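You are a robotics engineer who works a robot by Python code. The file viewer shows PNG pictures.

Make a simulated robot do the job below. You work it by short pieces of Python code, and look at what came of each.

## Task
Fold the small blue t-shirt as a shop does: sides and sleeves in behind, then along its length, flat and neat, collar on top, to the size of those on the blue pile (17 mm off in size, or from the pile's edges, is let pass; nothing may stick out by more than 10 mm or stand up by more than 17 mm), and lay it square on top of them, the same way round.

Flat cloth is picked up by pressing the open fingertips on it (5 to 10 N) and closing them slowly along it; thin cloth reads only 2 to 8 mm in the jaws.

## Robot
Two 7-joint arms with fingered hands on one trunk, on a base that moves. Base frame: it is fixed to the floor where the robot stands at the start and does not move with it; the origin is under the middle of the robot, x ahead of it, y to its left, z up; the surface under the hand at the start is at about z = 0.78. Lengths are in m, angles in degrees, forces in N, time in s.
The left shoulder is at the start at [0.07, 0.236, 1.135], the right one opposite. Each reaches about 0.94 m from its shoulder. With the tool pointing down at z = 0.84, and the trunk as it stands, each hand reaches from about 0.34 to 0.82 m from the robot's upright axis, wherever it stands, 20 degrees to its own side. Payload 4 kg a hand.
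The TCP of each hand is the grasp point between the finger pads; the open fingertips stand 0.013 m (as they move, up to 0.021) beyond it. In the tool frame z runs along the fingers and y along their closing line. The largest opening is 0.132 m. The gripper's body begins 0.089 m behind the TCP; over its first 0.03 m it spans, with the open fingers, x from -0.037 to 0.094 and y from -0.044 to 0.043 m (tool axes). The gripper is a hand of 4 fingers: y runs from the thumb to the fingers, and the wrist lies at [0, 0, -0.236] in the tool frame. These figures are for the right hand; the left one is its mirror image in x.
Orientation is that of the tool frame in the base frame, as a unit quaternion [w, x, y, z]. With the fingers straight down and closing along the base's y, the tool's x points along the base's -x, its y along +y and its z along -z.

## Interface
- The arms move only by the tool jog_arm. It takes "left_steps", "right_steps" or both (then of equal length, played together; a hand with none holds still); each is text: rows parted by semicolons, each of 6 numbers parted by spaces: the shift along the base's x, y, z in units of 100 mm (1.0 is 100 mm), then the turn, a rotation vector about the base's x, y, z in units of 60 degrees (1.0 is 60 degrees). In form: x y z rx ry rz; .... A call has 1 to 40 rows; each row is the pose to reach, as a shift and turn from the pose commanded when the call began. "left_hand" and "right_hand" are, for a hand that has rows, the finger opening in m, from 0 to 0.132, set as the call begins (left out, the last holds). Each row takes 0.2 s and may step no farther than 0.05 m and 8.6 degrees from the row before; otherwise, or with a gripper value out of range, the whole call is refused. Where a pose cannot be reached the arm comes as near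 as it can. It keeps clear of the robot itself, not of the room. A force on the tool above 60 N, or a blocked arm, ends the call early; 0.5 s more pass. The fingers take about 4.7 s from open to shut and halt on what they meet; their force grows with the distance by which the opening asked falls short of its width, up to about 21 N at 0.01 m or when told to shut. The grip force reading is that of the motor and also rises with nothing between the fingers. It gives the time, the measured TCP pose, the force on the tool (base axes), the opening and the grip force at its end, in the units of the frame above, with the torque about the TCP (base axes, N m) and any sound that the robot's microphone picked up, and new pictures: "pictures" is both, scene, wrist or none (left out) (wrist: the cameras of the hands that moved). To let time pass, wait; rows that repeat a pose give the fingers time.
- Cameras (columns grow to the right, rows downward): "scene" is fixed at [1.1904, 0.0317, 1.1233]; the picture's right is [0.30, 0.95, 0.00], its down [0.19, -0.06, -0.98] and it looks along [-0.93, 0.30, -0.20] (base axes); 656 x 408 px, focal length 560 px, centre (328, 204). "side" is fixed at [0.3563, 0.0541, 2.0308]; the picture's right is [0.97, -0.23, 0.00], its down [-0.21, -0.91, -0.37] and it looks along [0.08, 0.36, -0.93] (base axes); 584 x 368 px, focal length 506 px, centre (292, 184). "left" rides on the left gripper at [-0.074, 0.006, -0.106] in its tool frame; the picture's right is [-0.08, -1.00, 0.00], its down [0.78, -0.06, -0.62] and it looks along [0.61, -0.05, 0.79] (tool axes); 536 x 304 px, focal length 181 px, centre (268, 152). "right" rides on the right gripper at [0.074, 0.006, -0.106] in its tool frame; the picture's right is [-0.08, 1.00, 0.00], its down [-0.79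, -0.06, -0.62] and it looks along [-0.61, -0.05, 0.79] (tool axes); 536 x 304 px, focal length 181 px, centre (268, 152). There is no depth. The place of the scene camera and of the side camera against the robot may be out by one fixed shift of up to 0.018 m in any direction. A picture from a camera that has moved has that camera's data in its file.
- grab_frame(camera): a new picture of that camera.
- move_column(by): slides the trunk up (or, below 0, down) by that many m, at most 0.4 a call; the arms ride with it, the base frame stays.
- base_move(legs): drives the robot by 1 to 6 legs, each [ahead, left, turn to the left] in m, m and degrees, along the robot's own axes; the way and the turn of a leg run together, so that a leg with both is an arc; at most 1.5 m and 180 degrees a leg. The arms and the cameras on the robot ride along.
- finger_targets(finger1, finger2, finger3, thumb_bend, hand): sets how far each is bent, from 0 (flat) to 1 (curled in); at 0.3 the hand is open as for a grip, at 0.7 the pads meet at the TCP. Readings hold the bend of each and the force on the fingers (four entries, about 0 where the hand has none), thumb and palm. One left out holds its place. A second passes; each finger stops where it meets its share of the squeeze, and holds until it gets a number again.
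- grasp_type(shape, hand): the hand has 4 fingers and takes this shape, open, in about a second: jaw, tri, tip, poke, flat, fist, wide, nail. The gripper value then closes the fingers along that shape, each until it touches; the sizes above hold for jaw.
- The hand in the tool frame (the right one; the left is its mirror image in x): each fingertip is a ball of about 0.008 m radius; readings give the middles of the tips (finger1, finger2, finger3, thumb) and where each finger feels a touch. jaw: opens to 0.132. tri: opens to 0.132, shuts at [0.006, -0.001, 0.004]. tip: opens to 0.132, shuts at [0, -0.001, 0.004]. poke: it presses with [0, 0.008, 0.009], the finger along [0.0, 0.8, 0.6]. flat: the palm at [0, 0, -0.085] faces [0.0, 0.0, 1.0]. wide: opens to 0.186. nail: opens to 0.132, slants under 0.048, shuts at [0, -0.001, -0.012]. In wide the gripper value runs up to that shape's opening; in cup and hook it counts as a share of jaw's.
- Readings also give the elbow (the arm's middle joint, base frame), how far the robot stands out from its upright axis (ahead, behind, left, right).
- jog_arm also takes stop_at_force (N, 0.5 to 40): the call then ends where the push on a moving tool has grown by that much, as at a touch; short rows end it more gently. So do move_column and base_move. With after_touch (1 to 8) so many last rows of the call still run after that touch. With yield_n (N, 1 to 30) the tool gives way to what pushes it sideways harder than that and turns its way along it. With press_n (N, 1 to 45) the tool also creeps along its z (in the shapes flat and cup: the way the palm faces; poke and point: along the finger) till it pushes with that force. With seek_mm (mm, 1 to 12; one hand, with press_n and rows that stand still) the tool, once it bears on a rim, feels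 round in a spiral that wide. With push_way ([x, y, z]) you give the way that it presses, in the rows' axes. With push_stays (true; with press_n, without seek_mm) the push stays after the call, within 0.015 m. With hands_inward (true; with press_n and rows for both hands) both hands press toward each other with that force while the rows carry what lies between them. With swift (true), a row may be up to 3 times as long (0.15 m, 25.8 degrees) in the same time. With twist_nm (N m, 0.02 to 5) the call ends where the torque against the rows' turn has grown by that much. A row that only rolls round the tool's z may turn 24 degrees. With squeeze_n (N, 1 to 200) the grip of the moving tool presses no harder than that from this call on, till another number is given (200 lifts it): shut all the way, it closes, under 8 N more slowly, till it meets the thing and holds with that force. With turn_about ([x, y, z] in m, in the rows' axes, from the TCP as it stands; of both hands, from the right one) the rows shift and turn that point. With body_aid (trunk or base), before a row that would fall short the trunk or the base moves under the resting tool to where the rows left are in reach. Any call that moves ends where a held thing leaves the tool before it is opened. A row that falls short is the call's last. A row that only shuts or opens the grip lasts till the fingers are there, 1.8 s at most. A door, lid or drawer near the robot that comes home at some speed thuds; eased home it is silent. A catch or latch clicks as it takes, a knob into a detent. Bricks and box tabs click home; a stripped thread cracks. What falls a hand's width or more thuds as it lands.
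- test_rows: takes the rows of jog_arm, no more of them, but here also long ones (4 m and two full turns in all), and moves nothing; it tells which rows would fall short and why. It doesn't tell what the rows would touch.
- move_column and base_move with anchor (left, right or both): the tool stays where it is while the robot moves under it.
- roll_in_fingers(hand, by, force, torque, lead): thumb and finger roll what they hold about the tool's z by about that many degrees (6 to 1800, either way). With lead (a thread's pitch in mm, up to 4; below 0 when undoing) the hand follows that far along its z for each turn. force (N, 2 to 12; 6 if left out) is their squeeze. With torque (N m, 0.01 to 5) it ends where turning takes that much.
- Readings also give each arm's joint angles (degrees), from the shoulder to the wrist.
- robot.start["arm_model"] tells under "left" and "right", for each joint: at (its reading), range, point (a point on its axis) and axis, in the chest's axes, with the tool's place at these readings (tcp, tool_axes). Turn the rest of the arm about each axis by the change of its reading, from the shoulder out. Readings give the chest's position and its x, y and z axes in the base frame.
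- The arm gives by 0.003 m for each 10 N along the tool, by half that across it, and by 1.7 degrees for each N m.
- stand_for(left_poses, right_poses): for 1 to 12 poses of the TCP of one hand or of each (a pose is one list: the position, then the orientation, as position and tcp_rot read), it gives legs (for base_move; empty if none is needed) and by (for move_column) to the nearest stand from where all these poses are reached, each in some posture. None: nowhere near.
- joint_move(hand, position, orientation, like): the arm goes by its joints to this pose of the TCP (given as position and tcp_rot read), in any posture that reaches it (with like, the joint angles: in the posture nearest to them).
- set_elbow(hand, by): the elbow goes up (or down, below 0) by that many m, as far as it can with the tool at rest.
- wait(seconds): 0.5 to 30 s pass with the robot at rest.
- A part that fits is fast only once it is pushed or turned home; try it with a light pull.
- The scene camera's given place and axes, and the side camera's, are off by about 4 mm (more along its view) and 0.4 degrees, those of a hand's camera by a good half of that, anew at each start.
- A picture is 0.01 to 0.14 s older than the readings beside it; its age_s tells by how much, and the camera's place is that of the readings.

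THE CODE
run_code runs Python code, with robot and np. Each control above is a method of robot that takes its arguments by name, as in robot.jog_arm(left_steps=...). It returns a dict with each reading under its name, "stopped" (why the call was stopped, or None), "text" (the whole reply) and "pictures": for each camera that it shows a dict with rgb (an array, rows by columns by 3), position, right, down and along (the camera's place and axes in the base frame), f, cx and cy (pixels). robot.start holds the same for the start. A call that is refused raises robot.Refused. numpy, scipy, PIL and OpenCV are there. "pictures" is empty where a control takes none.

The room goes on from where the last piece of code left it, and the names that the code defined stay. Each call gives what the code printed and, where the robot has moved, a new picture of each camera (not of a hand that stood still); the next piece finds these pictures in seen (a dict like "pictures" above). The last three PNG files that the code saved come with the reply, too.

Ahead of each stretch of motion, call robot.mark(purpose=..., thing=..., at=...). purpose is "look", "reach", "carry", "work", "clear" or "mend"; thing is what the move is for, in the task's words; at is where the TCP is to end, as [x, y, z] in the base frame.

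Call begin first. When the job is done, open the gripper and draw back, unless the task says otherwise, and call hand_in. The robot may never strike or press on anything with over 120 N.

Request:
begin()

```text
The code runs in /workdir/runs/start0.
time_s: 0.0
left_position: [0.3902, 0.4053, 1.0688]
left_tcp_rot: [0.001, -0.002, 1.0, 0.001]
left_force: [0.0, 0.0, 0.0]
left_wrist_torque: [0.0, 0.0, 0.0]
left_grip_width: 0.1318
left_gripper_force: 0.0
left_shape: jaw
left_bend: [0.3, 0.3, 0.3, 0.3]
left_finger forces: [0.0, 0.1, 0.1, 0.0, 0.0, 0.1]
left_fingertips: [[-0.0229, 0.0741, 0.0052], [-0.0003, 0.0746, 0.0044], [0.0236, 0.0743, 0.0045], [0.0, -0.0755, 0.0038]]
left_joint angles: [1.5, 135.7, 12.8, 118.0, -75.3, 45.5, -140.8]
left_elbow: [0.094, 0.4729, 1.389]
right_position: [0.5693, 0.0151, 1.0785]
right_tcp_rot: [0.0, 0.003, 1.0, -0.003]
right_force: [0.0, 0.0, 0.0]
right_wrist_torque: [0.0, 0.0, 0.0]
right_grip_width: 0.132
right_gripper_force: 0.1
right_shape: jaw
right_bend: [0.3, 0.3, 0.3, 0.3]
right_finger forces: [0.2, 0.0, 0.0, 0.1, 0.1, 0.0]
right_fingertips: [[0.0229, 0.0734, 0.0048], [0.0001, 0.0738, 0.0051], [-0.0233, 0.0742, 0.005], [0.0002, -0.0748, 0.0046]]
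right_joint angles: [132.9, -6.4, -120.3, 61.8, -84.1, 53.1, 59.2]
right_elbow: [0.331, -0.1699, 1.356]
trunk travel left (down, up): [-0.614, 0.326]
robot x, y, heading: [0.0012, -0.0024, -0.1]
stands out: [0.62, 0.29, 0.56, 0.3]
chest position: [0.0033, 0.0021, 1.1347]
chest axes: [[1.0, 0.0, -0.0029], [0.0, 1.0, -0.0017], [0.0029, 0.0017, 1.0]]
at 0 s; pictures: scene, right, left, side
```

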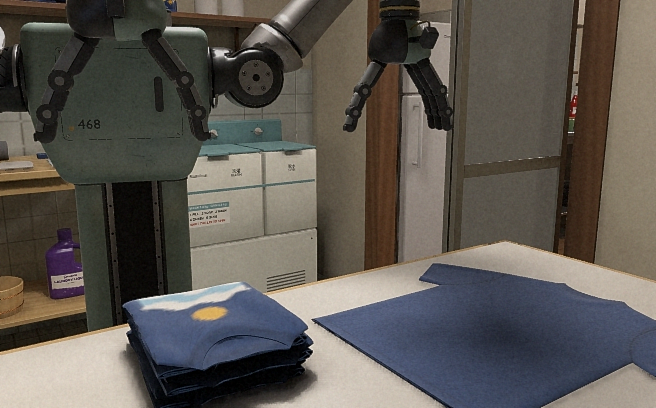

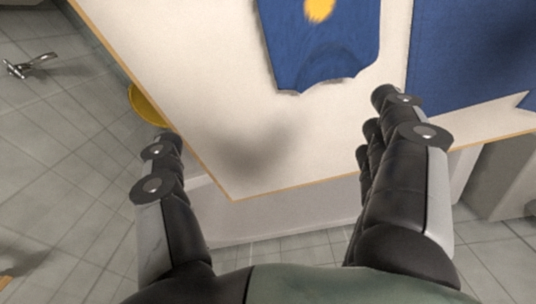

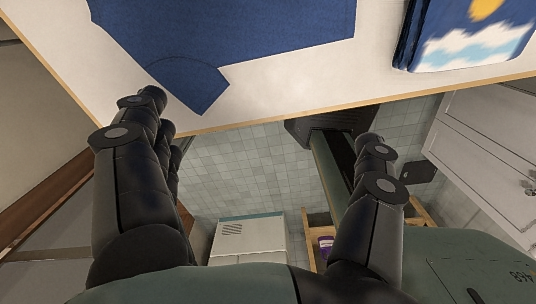

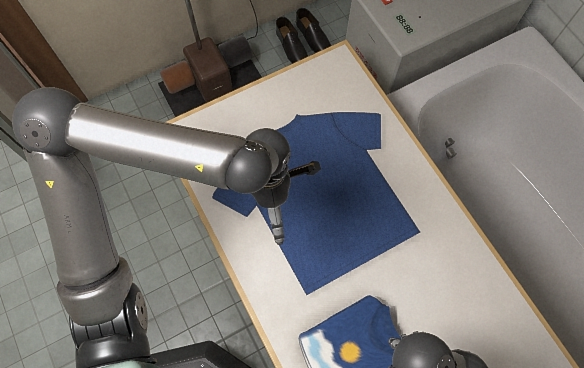

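```python
import numpy as np, cv2
from PIL import Image
print(robot.start.keys())
P=robot.start['pictures']
for k,v in P.items():
    print(k,{a:(b if a!='rgb' else b.shape) for a,b in v.items()})
def save(p,name,s=2,box=None):
    im=p['rgb']
    if box: im=im[box[1]:box[3],box[0]:box[2]]
    Image.fromarray(np.asarray(im).astype(np.uint8)).resize((im.shape[1]*s,im.shape[0]*s),Image.BICUBIC).save(name)
save(P['side'],'side.png',3); save(P['scene'],'scene.png',3)
print(robot.start['arm_model'])
```

```text
dict_keys(['stopped', 'text', 'time_s', 'left_position', 'left_tcp_rot', 'left_force', 'left_wrist_torque', 'left_grip_width', 'left_gripper_force', 'left_shape', 'left_bend', 'left_finger forces', 'left_fingertips', 'left_joint angles', 'left_elbow', 'right_position', 'right_tcp_rot', 'right_force', 'right_wrist_torque', 'right_grip_width', 'right_gripper_force', 'right_shape', 'right_bend', 'right_finger forces', 'right_fingertips', 'right_joint angles', 'right_elbow', 'trunk travel left (down, up)', 'robot x, y, heading', 'stands out', 'chest position', 'chest axes', 'pictures', 'arm_model'])
scene {'position': array([1.1904, 0.0317, 1.1233]), 'right': array([0.3041, 0.9526, 0.    ]), 'down': array([ 0.1915, -0.0611, -0.9796]), 'along': array([-0.9332,  0.2979, -0.2011]), 'f': 560.5, 'cx': 328.0, 'cy': 204.0, 'age_s': 0.115, 'rgb': (408, 656, 3)}
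right {'position': array([0.4968, 0.0227, 1.1836]), 'right': array([ 0.0832,  0.9965, -0.0067]), 'down': array([ 0.785 , -0.0614,  0.6163]), 'along': array([ 0.6138, -0.0566, -0.7875]), 'f': 181.1, 'cx': 268.0, 'cy': 152.0, 'age_s': 0.111, 'rgb': (304, 536, 3)}
left {'position': array([0.4638, 0.4112, 1.1754]), 'right': array([ 8.020e-02, -9.968e-01,  7.000e-04]), 'down': array([-0.7858, -0.0628,  0.6153]), 'along': array([-0.6134, -0.0499, -0.7883]), 'f': 181.1, 'cx': 268.0, 'cy': 152.0, 'age_s': 0.105, 'rgb': (304, 536, 3)}
side {'position': array([0.3563, 0.0541, 2.0308]), 'right': array([ 0.9741, -0.2261,  0.    ]), 'down': array([-0.2102, -0.9056, -0.3684]), 'along': array([ 0.0833,  0.3588, -0.9297]), 'f': 505.5, 'cx': 292.0, 'cy': 184.0, 'age_s': 0.093, 'rgb': (368, 584, 3)}
{'left': {'at': [1.5, 135.66, 12.84, 117.97, -75.26, 45.46, -140.77], 'range': [[-66.0, 170.0], [-23.0, 147.0], [-147.0, 147.0], [2.0, 144.0], [-84.0, 84.0], [-115.0, 115.0], [-172.0, 172.0]], 'point': [[0.0667, 0.1603, 0.0008], [0.0667, 0.2335, 0.0009], [0.0645, 0.3062, 0.0755], [0.0899, 0.4709, 0.2554], [0.3463, 0.3568, 0.2292], [0.382, 0.4004, 0.1746], [0.3824, 0.4007, 0.1197]], 'axis': [[0.0, -1.0, -0.0017], [0.9996, 0.0, 0.0292], [0.0209, -0.6976, -0.7161], [0.242, 0.6985, -0.6734], [-0.4366, -0.5414, -0.7185], [-0.7764, 0.6302, -0.0031], [-0.0076, -0.0044, 1.0]], 'slides': [False, False, False, False, False, False, False], 'tcp': [0.3838, 0.4015, -0.0617], 'tool_axes': [[-1.0, -0.0029, -0.0076], [-0.003, 1.0, 0.0044], [0.0076, 0.0044, -1.0]]}, 'right': {'at': [132.9, -6.37, -120.33, 61.78, -84.06, 53.11, 59.17], 'range': [[-66.0, 170.0], [-23.0, 147.0], [-147.0, 147.0], [2.0, 144.0], [-84.0, 84.0], [-115.0, 115.0], [-172.0, 172.0]], 'point': [[0.0667, -0.1642, 0.0002], [0.0667, -0.2375,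 0.0001], [0.1423, -0.2261, 0.0708], [0.3275, -0.1724, 0.2223], [0.5076, 0.0443, 0.2306], [0.5615, 0.0118, 0.1838], [0.5618, 0.0117, 0.1288]], 'axis': [[0.0, -1.0, -0.0017], [0.6828, 0.0013, -0.7306], [0.7261, 0.1097, 0.6788], [-0.6303, 0.5009, 0.5932], [0.5097, -0.3093, 0.8028], [0.5173, 0.8558, 0.0013], [0.005, -0.0015, -1.0]], 'slides': [False, False, False, False, False, False, False], 'tcp': [0.5627, 0.0115, -0.0526], 'tool_axes': [[-1.0, 0.0056, -0.005], [0.0056, 1.0, -0.0015], [0.005, -0.0015, -1.0]]}}
at 0 s; pictures: side.png, scene.png
```

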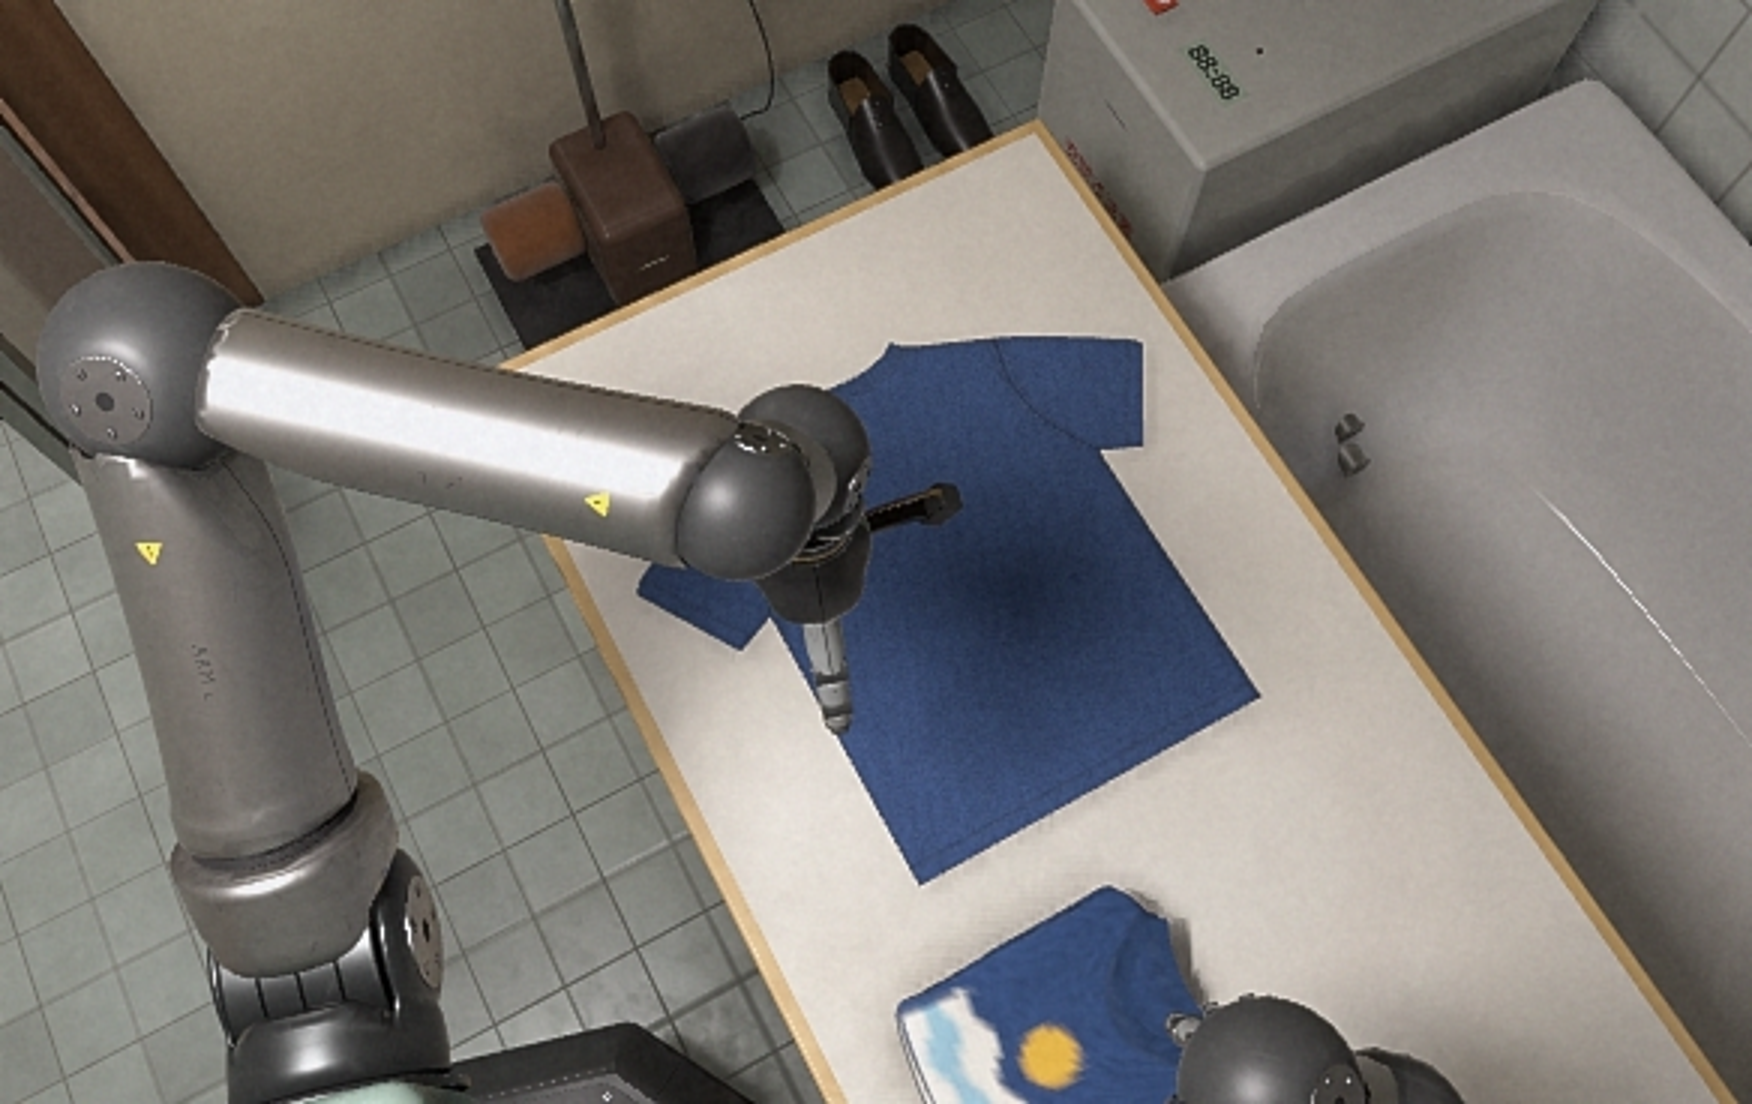

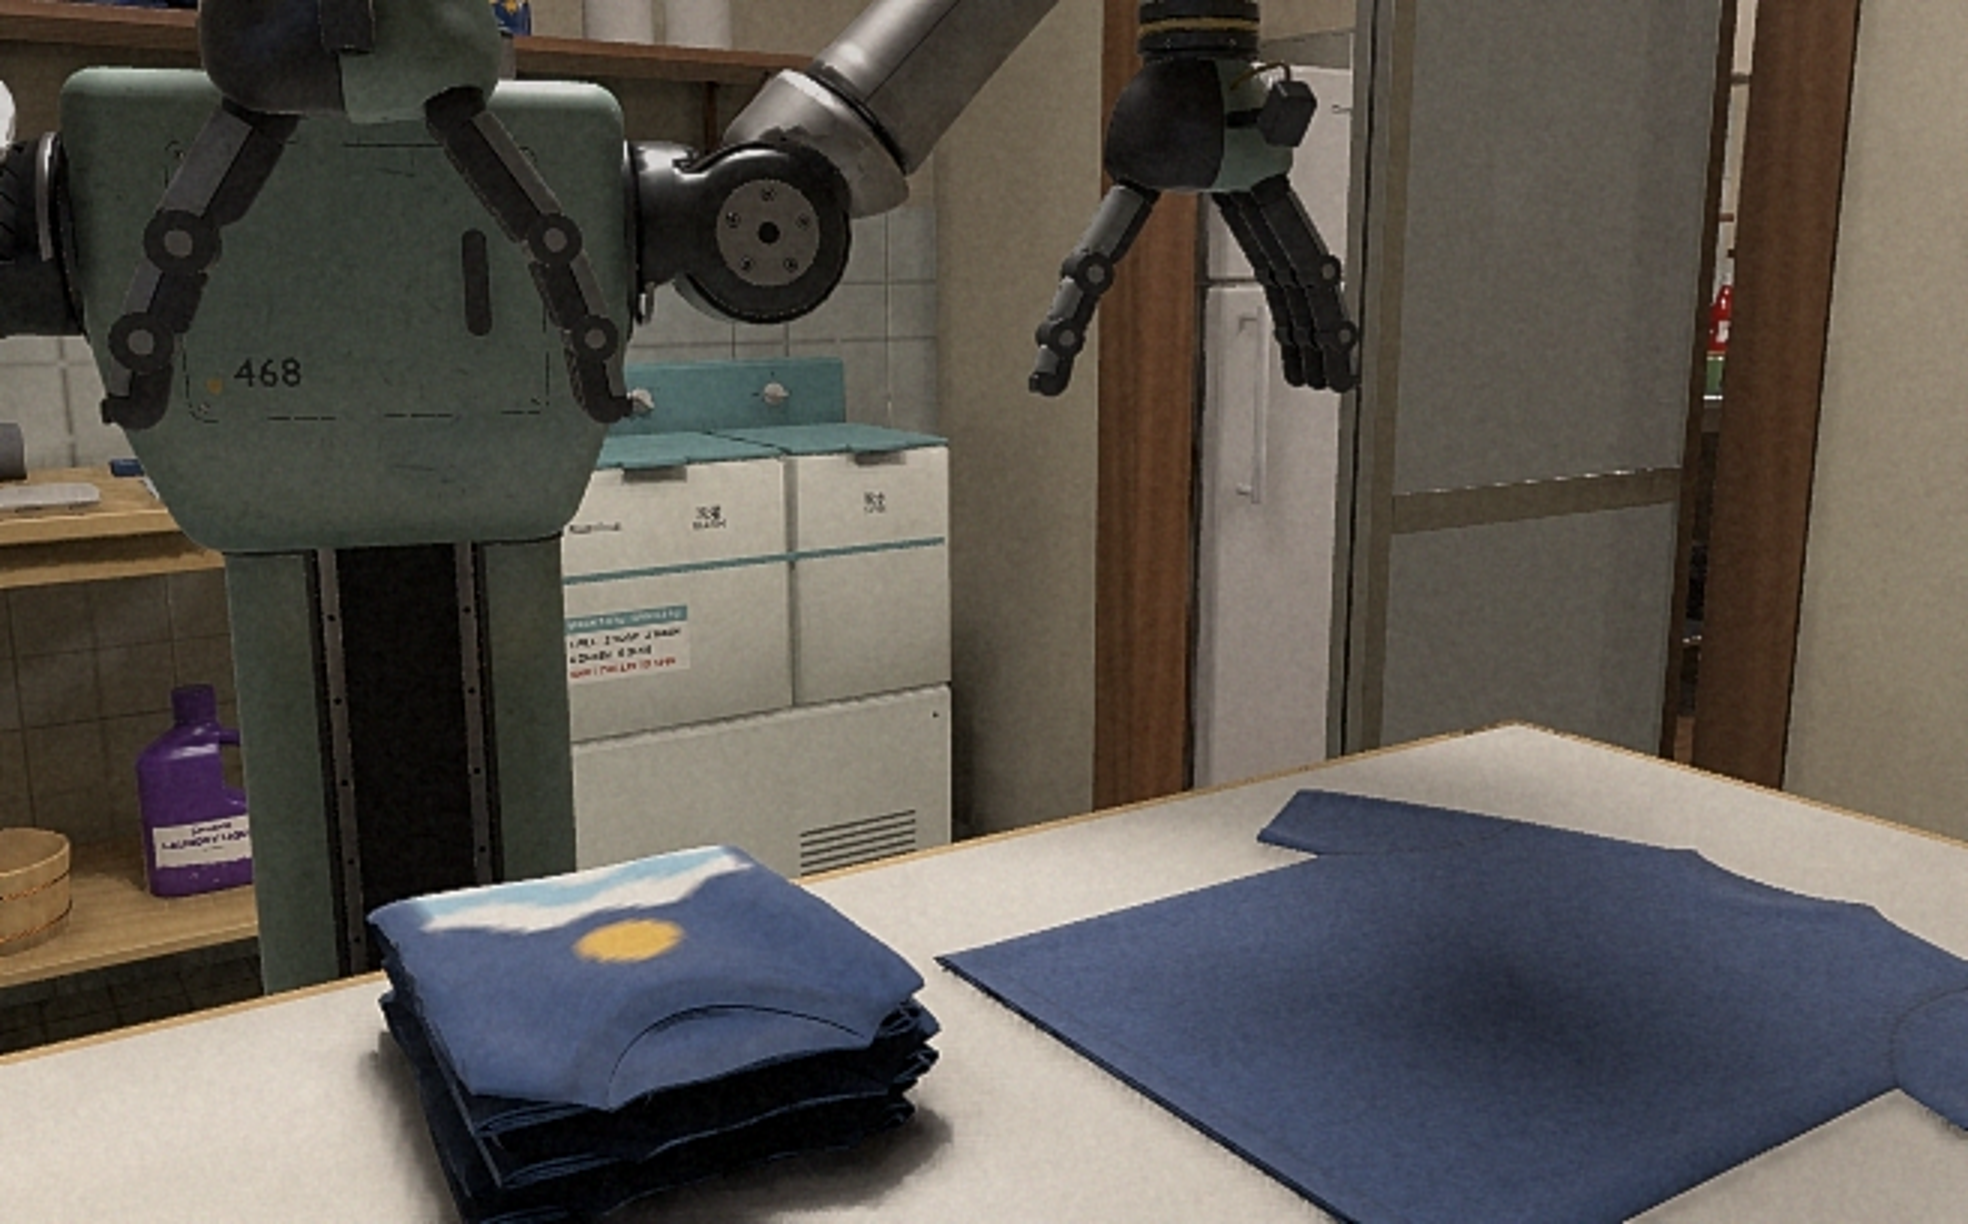

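```python
def ray(p,u,v):
    d=np.array(p['along'])+np.array(p['right'])*(u-p['cx'])/p['f']+np.array(p['down'])*(v-p['cy'])/p['f']
    return np.array(p['position']),d
def bp(p,u,v,z=0.78):
    o,d=ray(p,u,v); return o+d*(z-o[2])/d[2]
def proj(p,X):
    X=np.asarray(X,float)-p['position']
    a=X@p['along']
    return np.stack([p['cx']+p['f']*(X@p['right'])/a,p['cy']+p['f']*(X@p['down'])/a],-1)
def tri(obs):
    A=np.zeros((3,3));b=np.zeros(3)
    for p,u,v in obs:
        o,d=ray(p,u,v);d=d/np.linalg.norm(d);M=np.eye(3)-np.outer(d,d);A+=M;b+=M@o
    X=np.linalg.solve(A,b)
    return X,[np.round(proj(p,X)-[u,v],1) for p,u,v in obs]
def rect(p,z=0.78,xr=(0.1,1.0),yr=(-0.25,0.95),res=0.001,grid=True):
    xs=np.arange(xr[1],xr[0],-res); ys=np.arange(yr[1],yr[0],-res)
    X,Y=np.meshgrid(xs,ys,indexing='ij')
    W=np.stack([X,Y,np.full_like(X,z)],-1)
    uv=proj(p,W).astype(np.float32)-0.5
    a=(W-p['position'])@p['along']
    uv[a<0.01]=-10
    im=cv2.remap(np.ascontiguousarray(p['rgb']).astype(np.uint8),uv[...,0],uv[...,1],cv2.INTER_CUBIC)
    if grid:
        im=im.copy()
        for x in np.arange(np.ceil(xr[0]*20)/20,xr[1],0.05):
            r=int(round((xr[1]-x)/res)); 
            if 0<=r<im.shape[0]:
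                im[r,::3]=(255,60,60); cv2.putText(im,'%.2f'%x,(2,r-2),0,0.4,(255,255,0),1)
        for y in np.arange(np.ceil(yr[0]*20)/20,yr[1],0.05):
            c=int(round((yr[1]-y)/res))
            if 0<=c<im.shape[1]:
                im[::3,c]=(255,60,60); cv2.putText(im,'%.2f'%y,(c+2,12),0,0.4,(255,255,0),1)
    return im
Image.fromarray(rect(P['side'])).save('r1.png')
Image.fromarray(rect(P['scene'])).save('r2.png')
Image.fromarray(np.vstack([rect(P['left'],res=0.0015),rect(P['right'],res=0.0015)])).save('r3.png')
```

```text
at 0 s; pictures: r1.png, r2.png, r3.png
```

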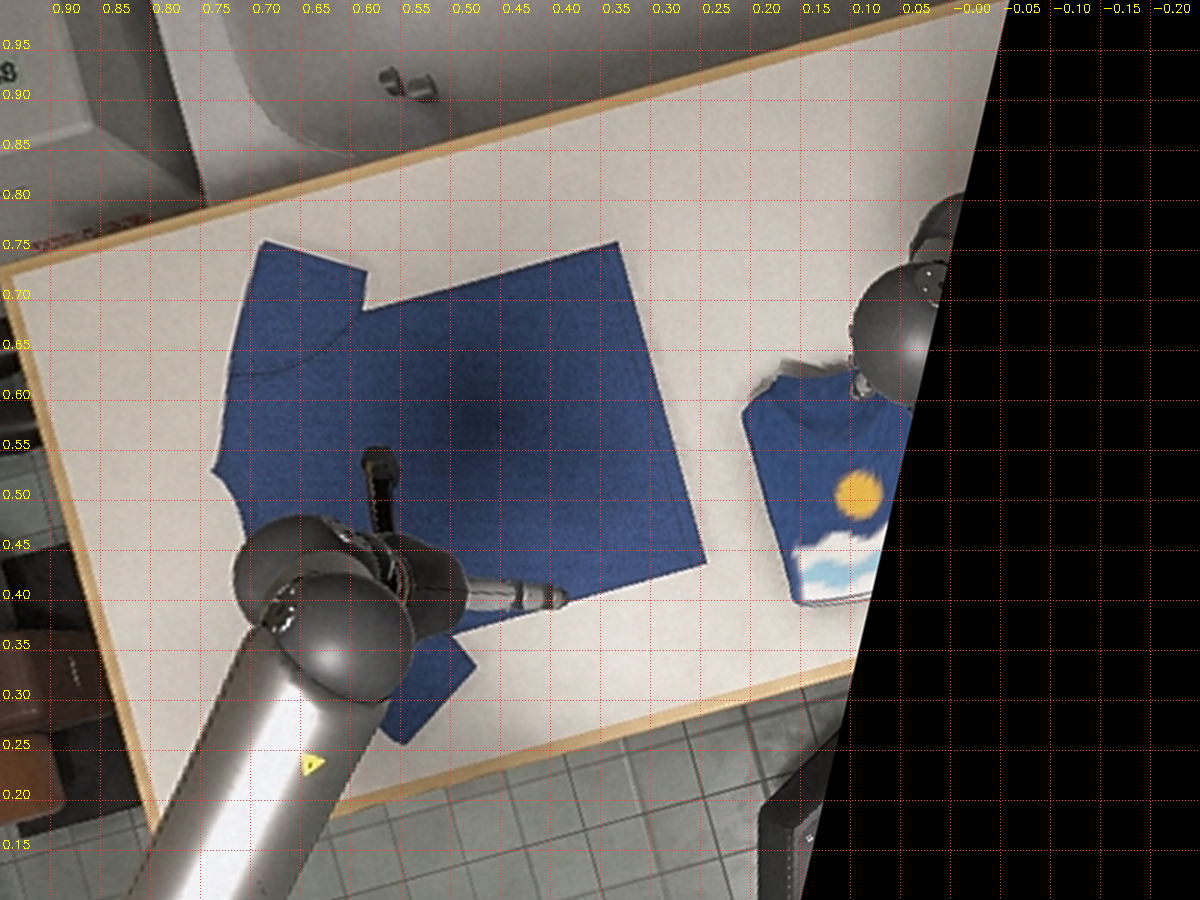

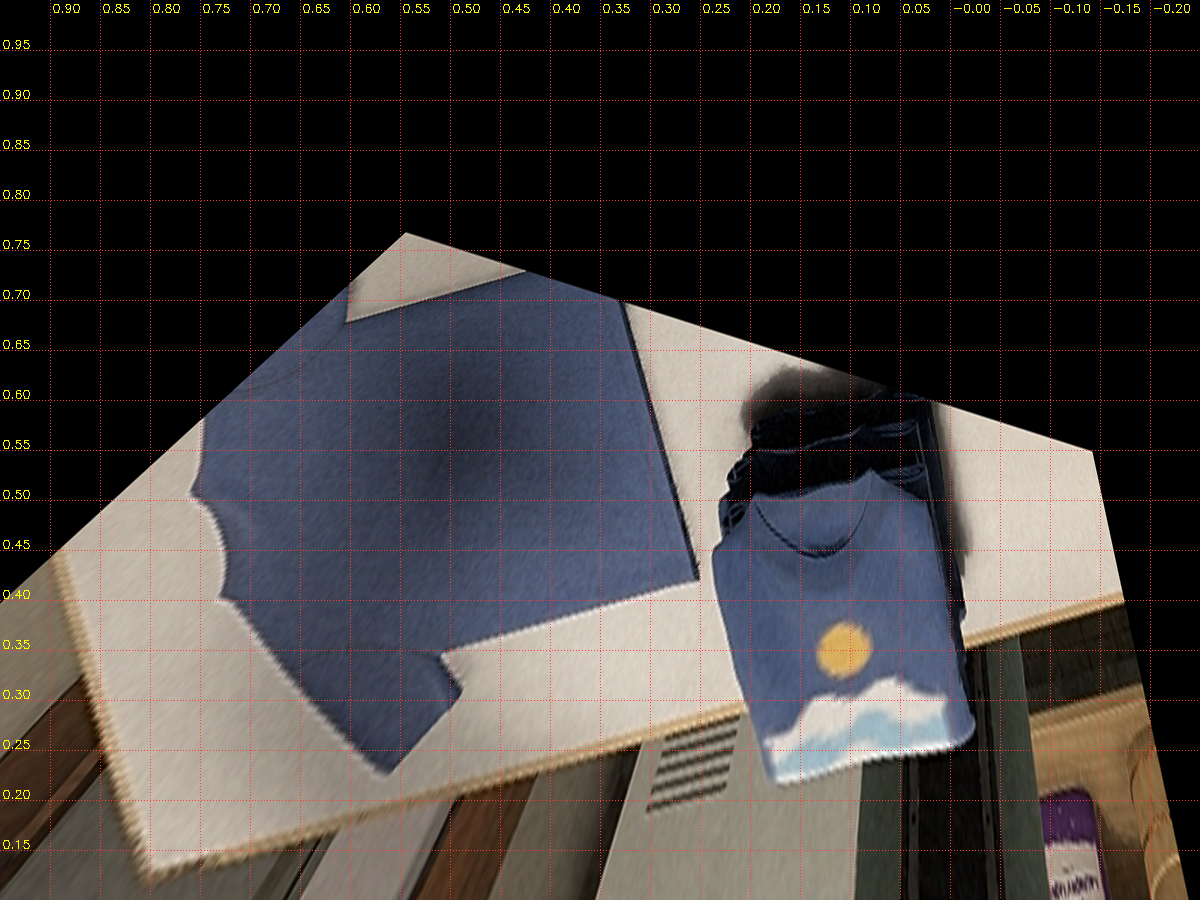

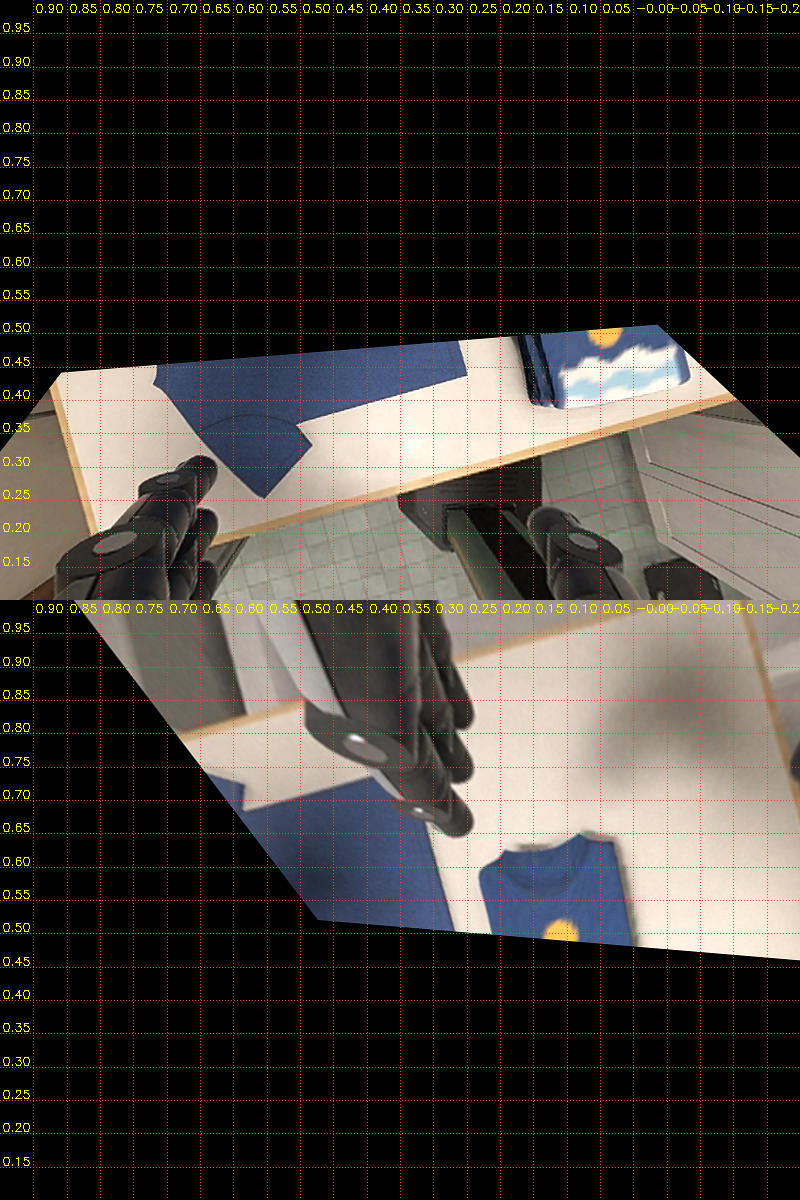

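```python
def zoom(p,box,s,name,step=10):
    im=np.asarray(p['rgb'])[box[1]:box[3],box[0]:box[2]].astype(np.uint8)
    im=cv2.resize(im,None,fx=s,fy=s,interpolation=cv2.INTER_CUBIC)
    for u in range((box[0]//step+1)*step,box[2],step):
        c=int((u-box[0])*s); im[::6,c]=(255,60,60); cv2.putText(im,str(u),(c+1,10),0,0.35,(255,255,0),1)
    for v in range((box[1]//step+1)*step,box[3],step):
        r=int((v-box[1])*s); im[r,::6]=(255,60,60); cv2.putText(im,str(v),(1,r-1),0,0.35,(255,255,0),1)
    if name: Image.fromarray(im).save(name)
    return im
zoom(P['right'],(230,0,536,160),5,'z1.png')
zoom(P['left'],(330,0,536,110),7,'z2.png')
p=dict(P['scene']); p['rgb']=(255*(p['rgb']/255.)**0.55)
zoom(p,(110,270,330,408),7,'z3.png')
```

```text
at 0 s; pictures: z1.png, z2.png, z3.png
```

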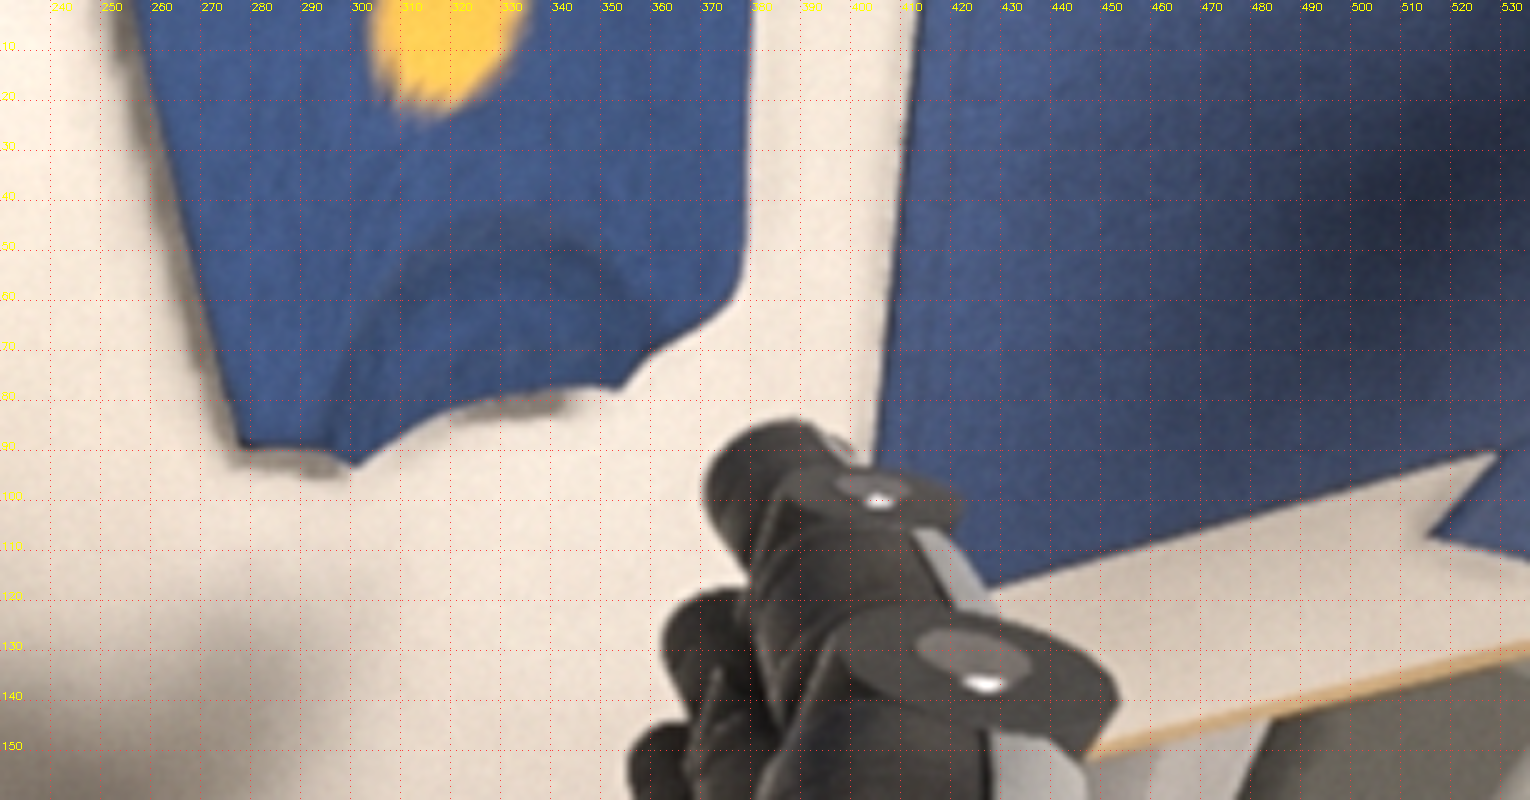

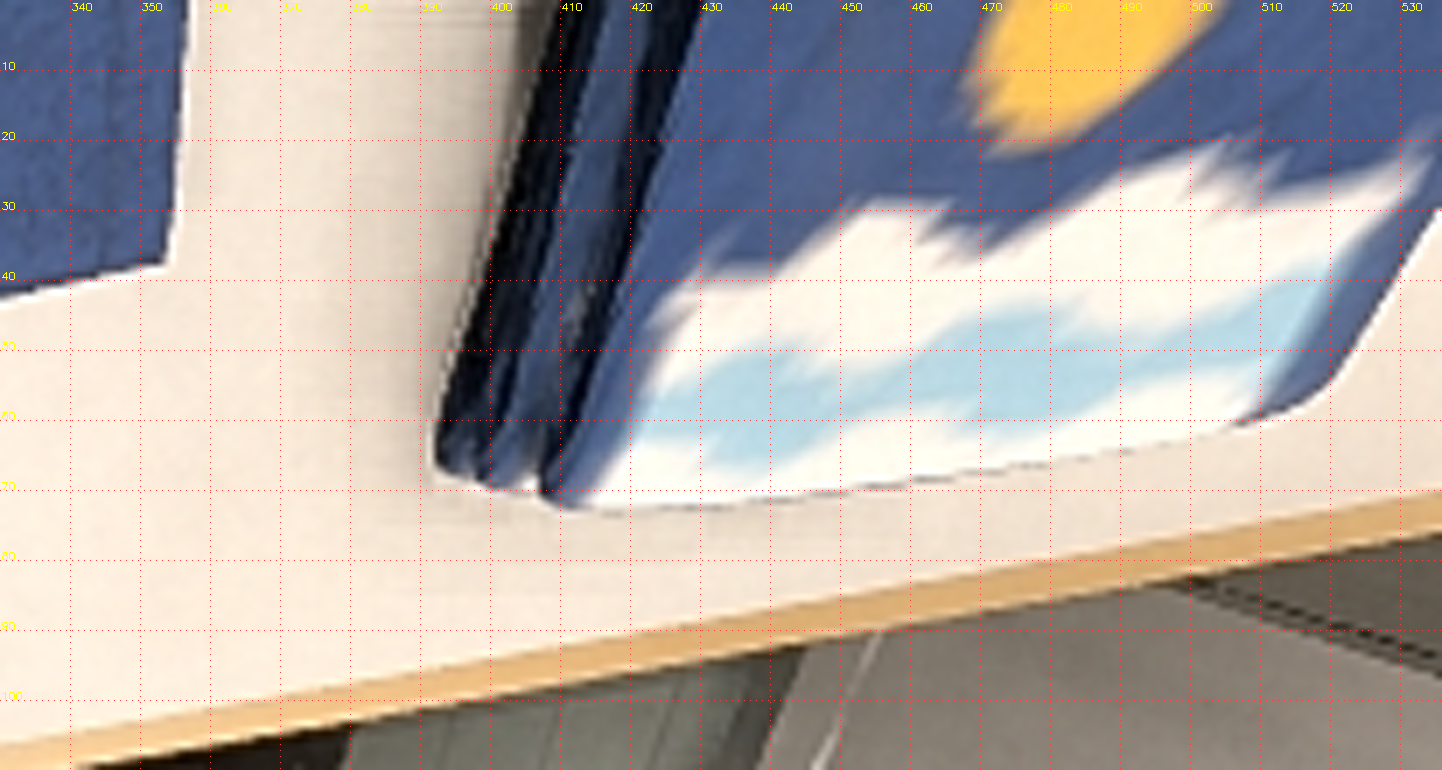

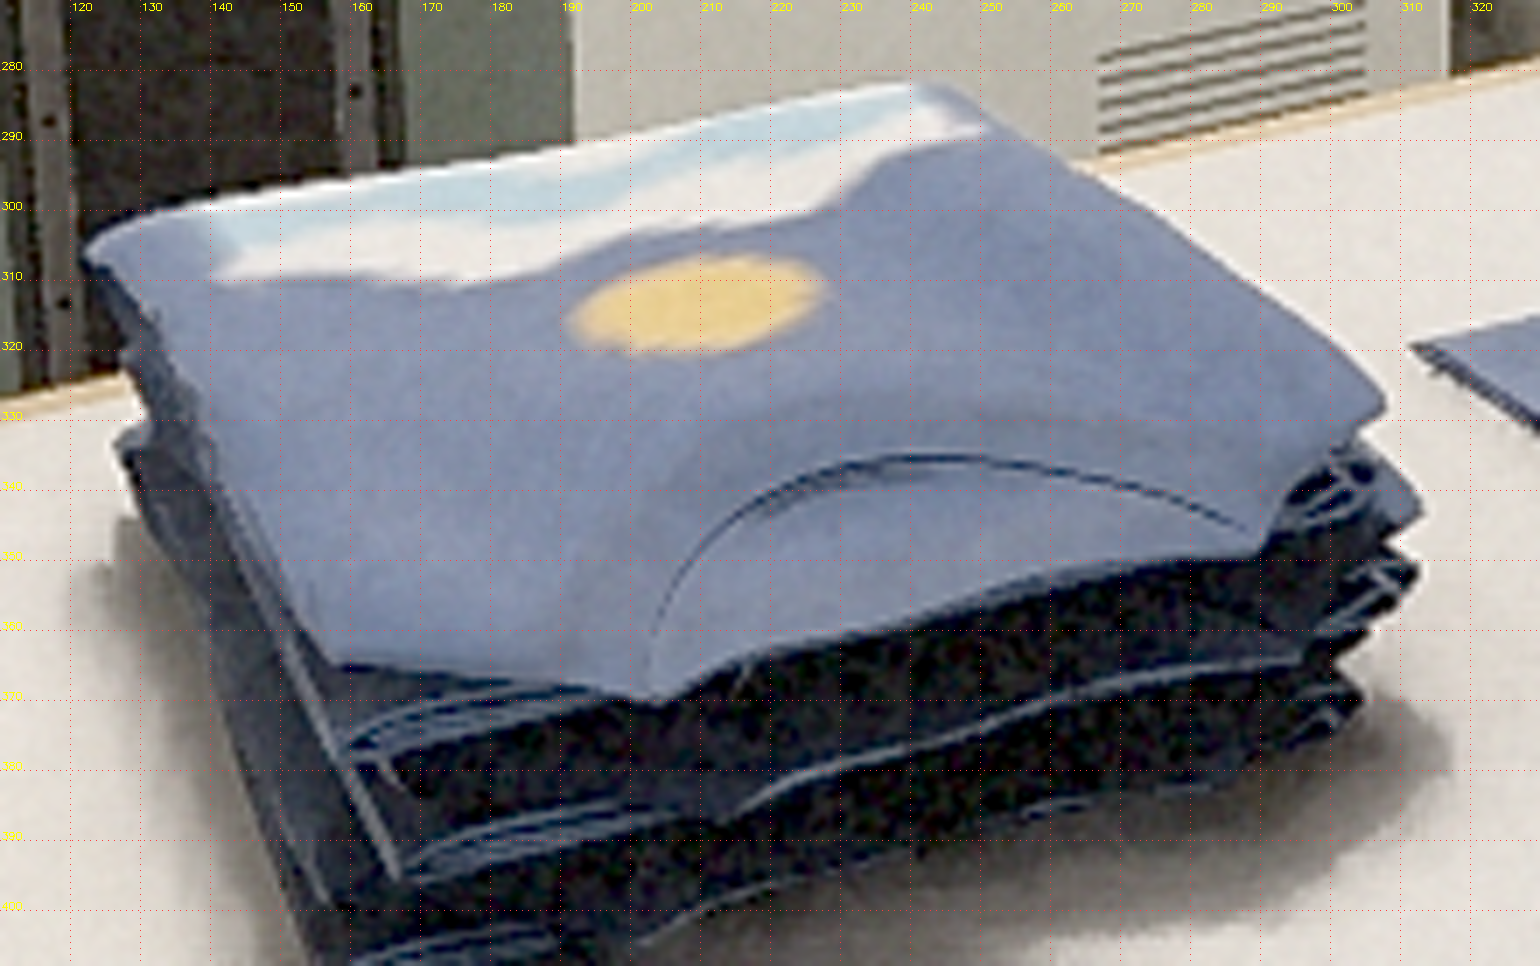

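```python
zoom(P['side'],(200,100,430,368),5,'z1.png')
zoom(P['left'],(70,0,370,130),5,'z2.png')
zoom(P['scene'],(300,230,656,408),4,'z3.png')
```

```text
at 0 s; pictures: z1.png, z2.png, z3.png
```

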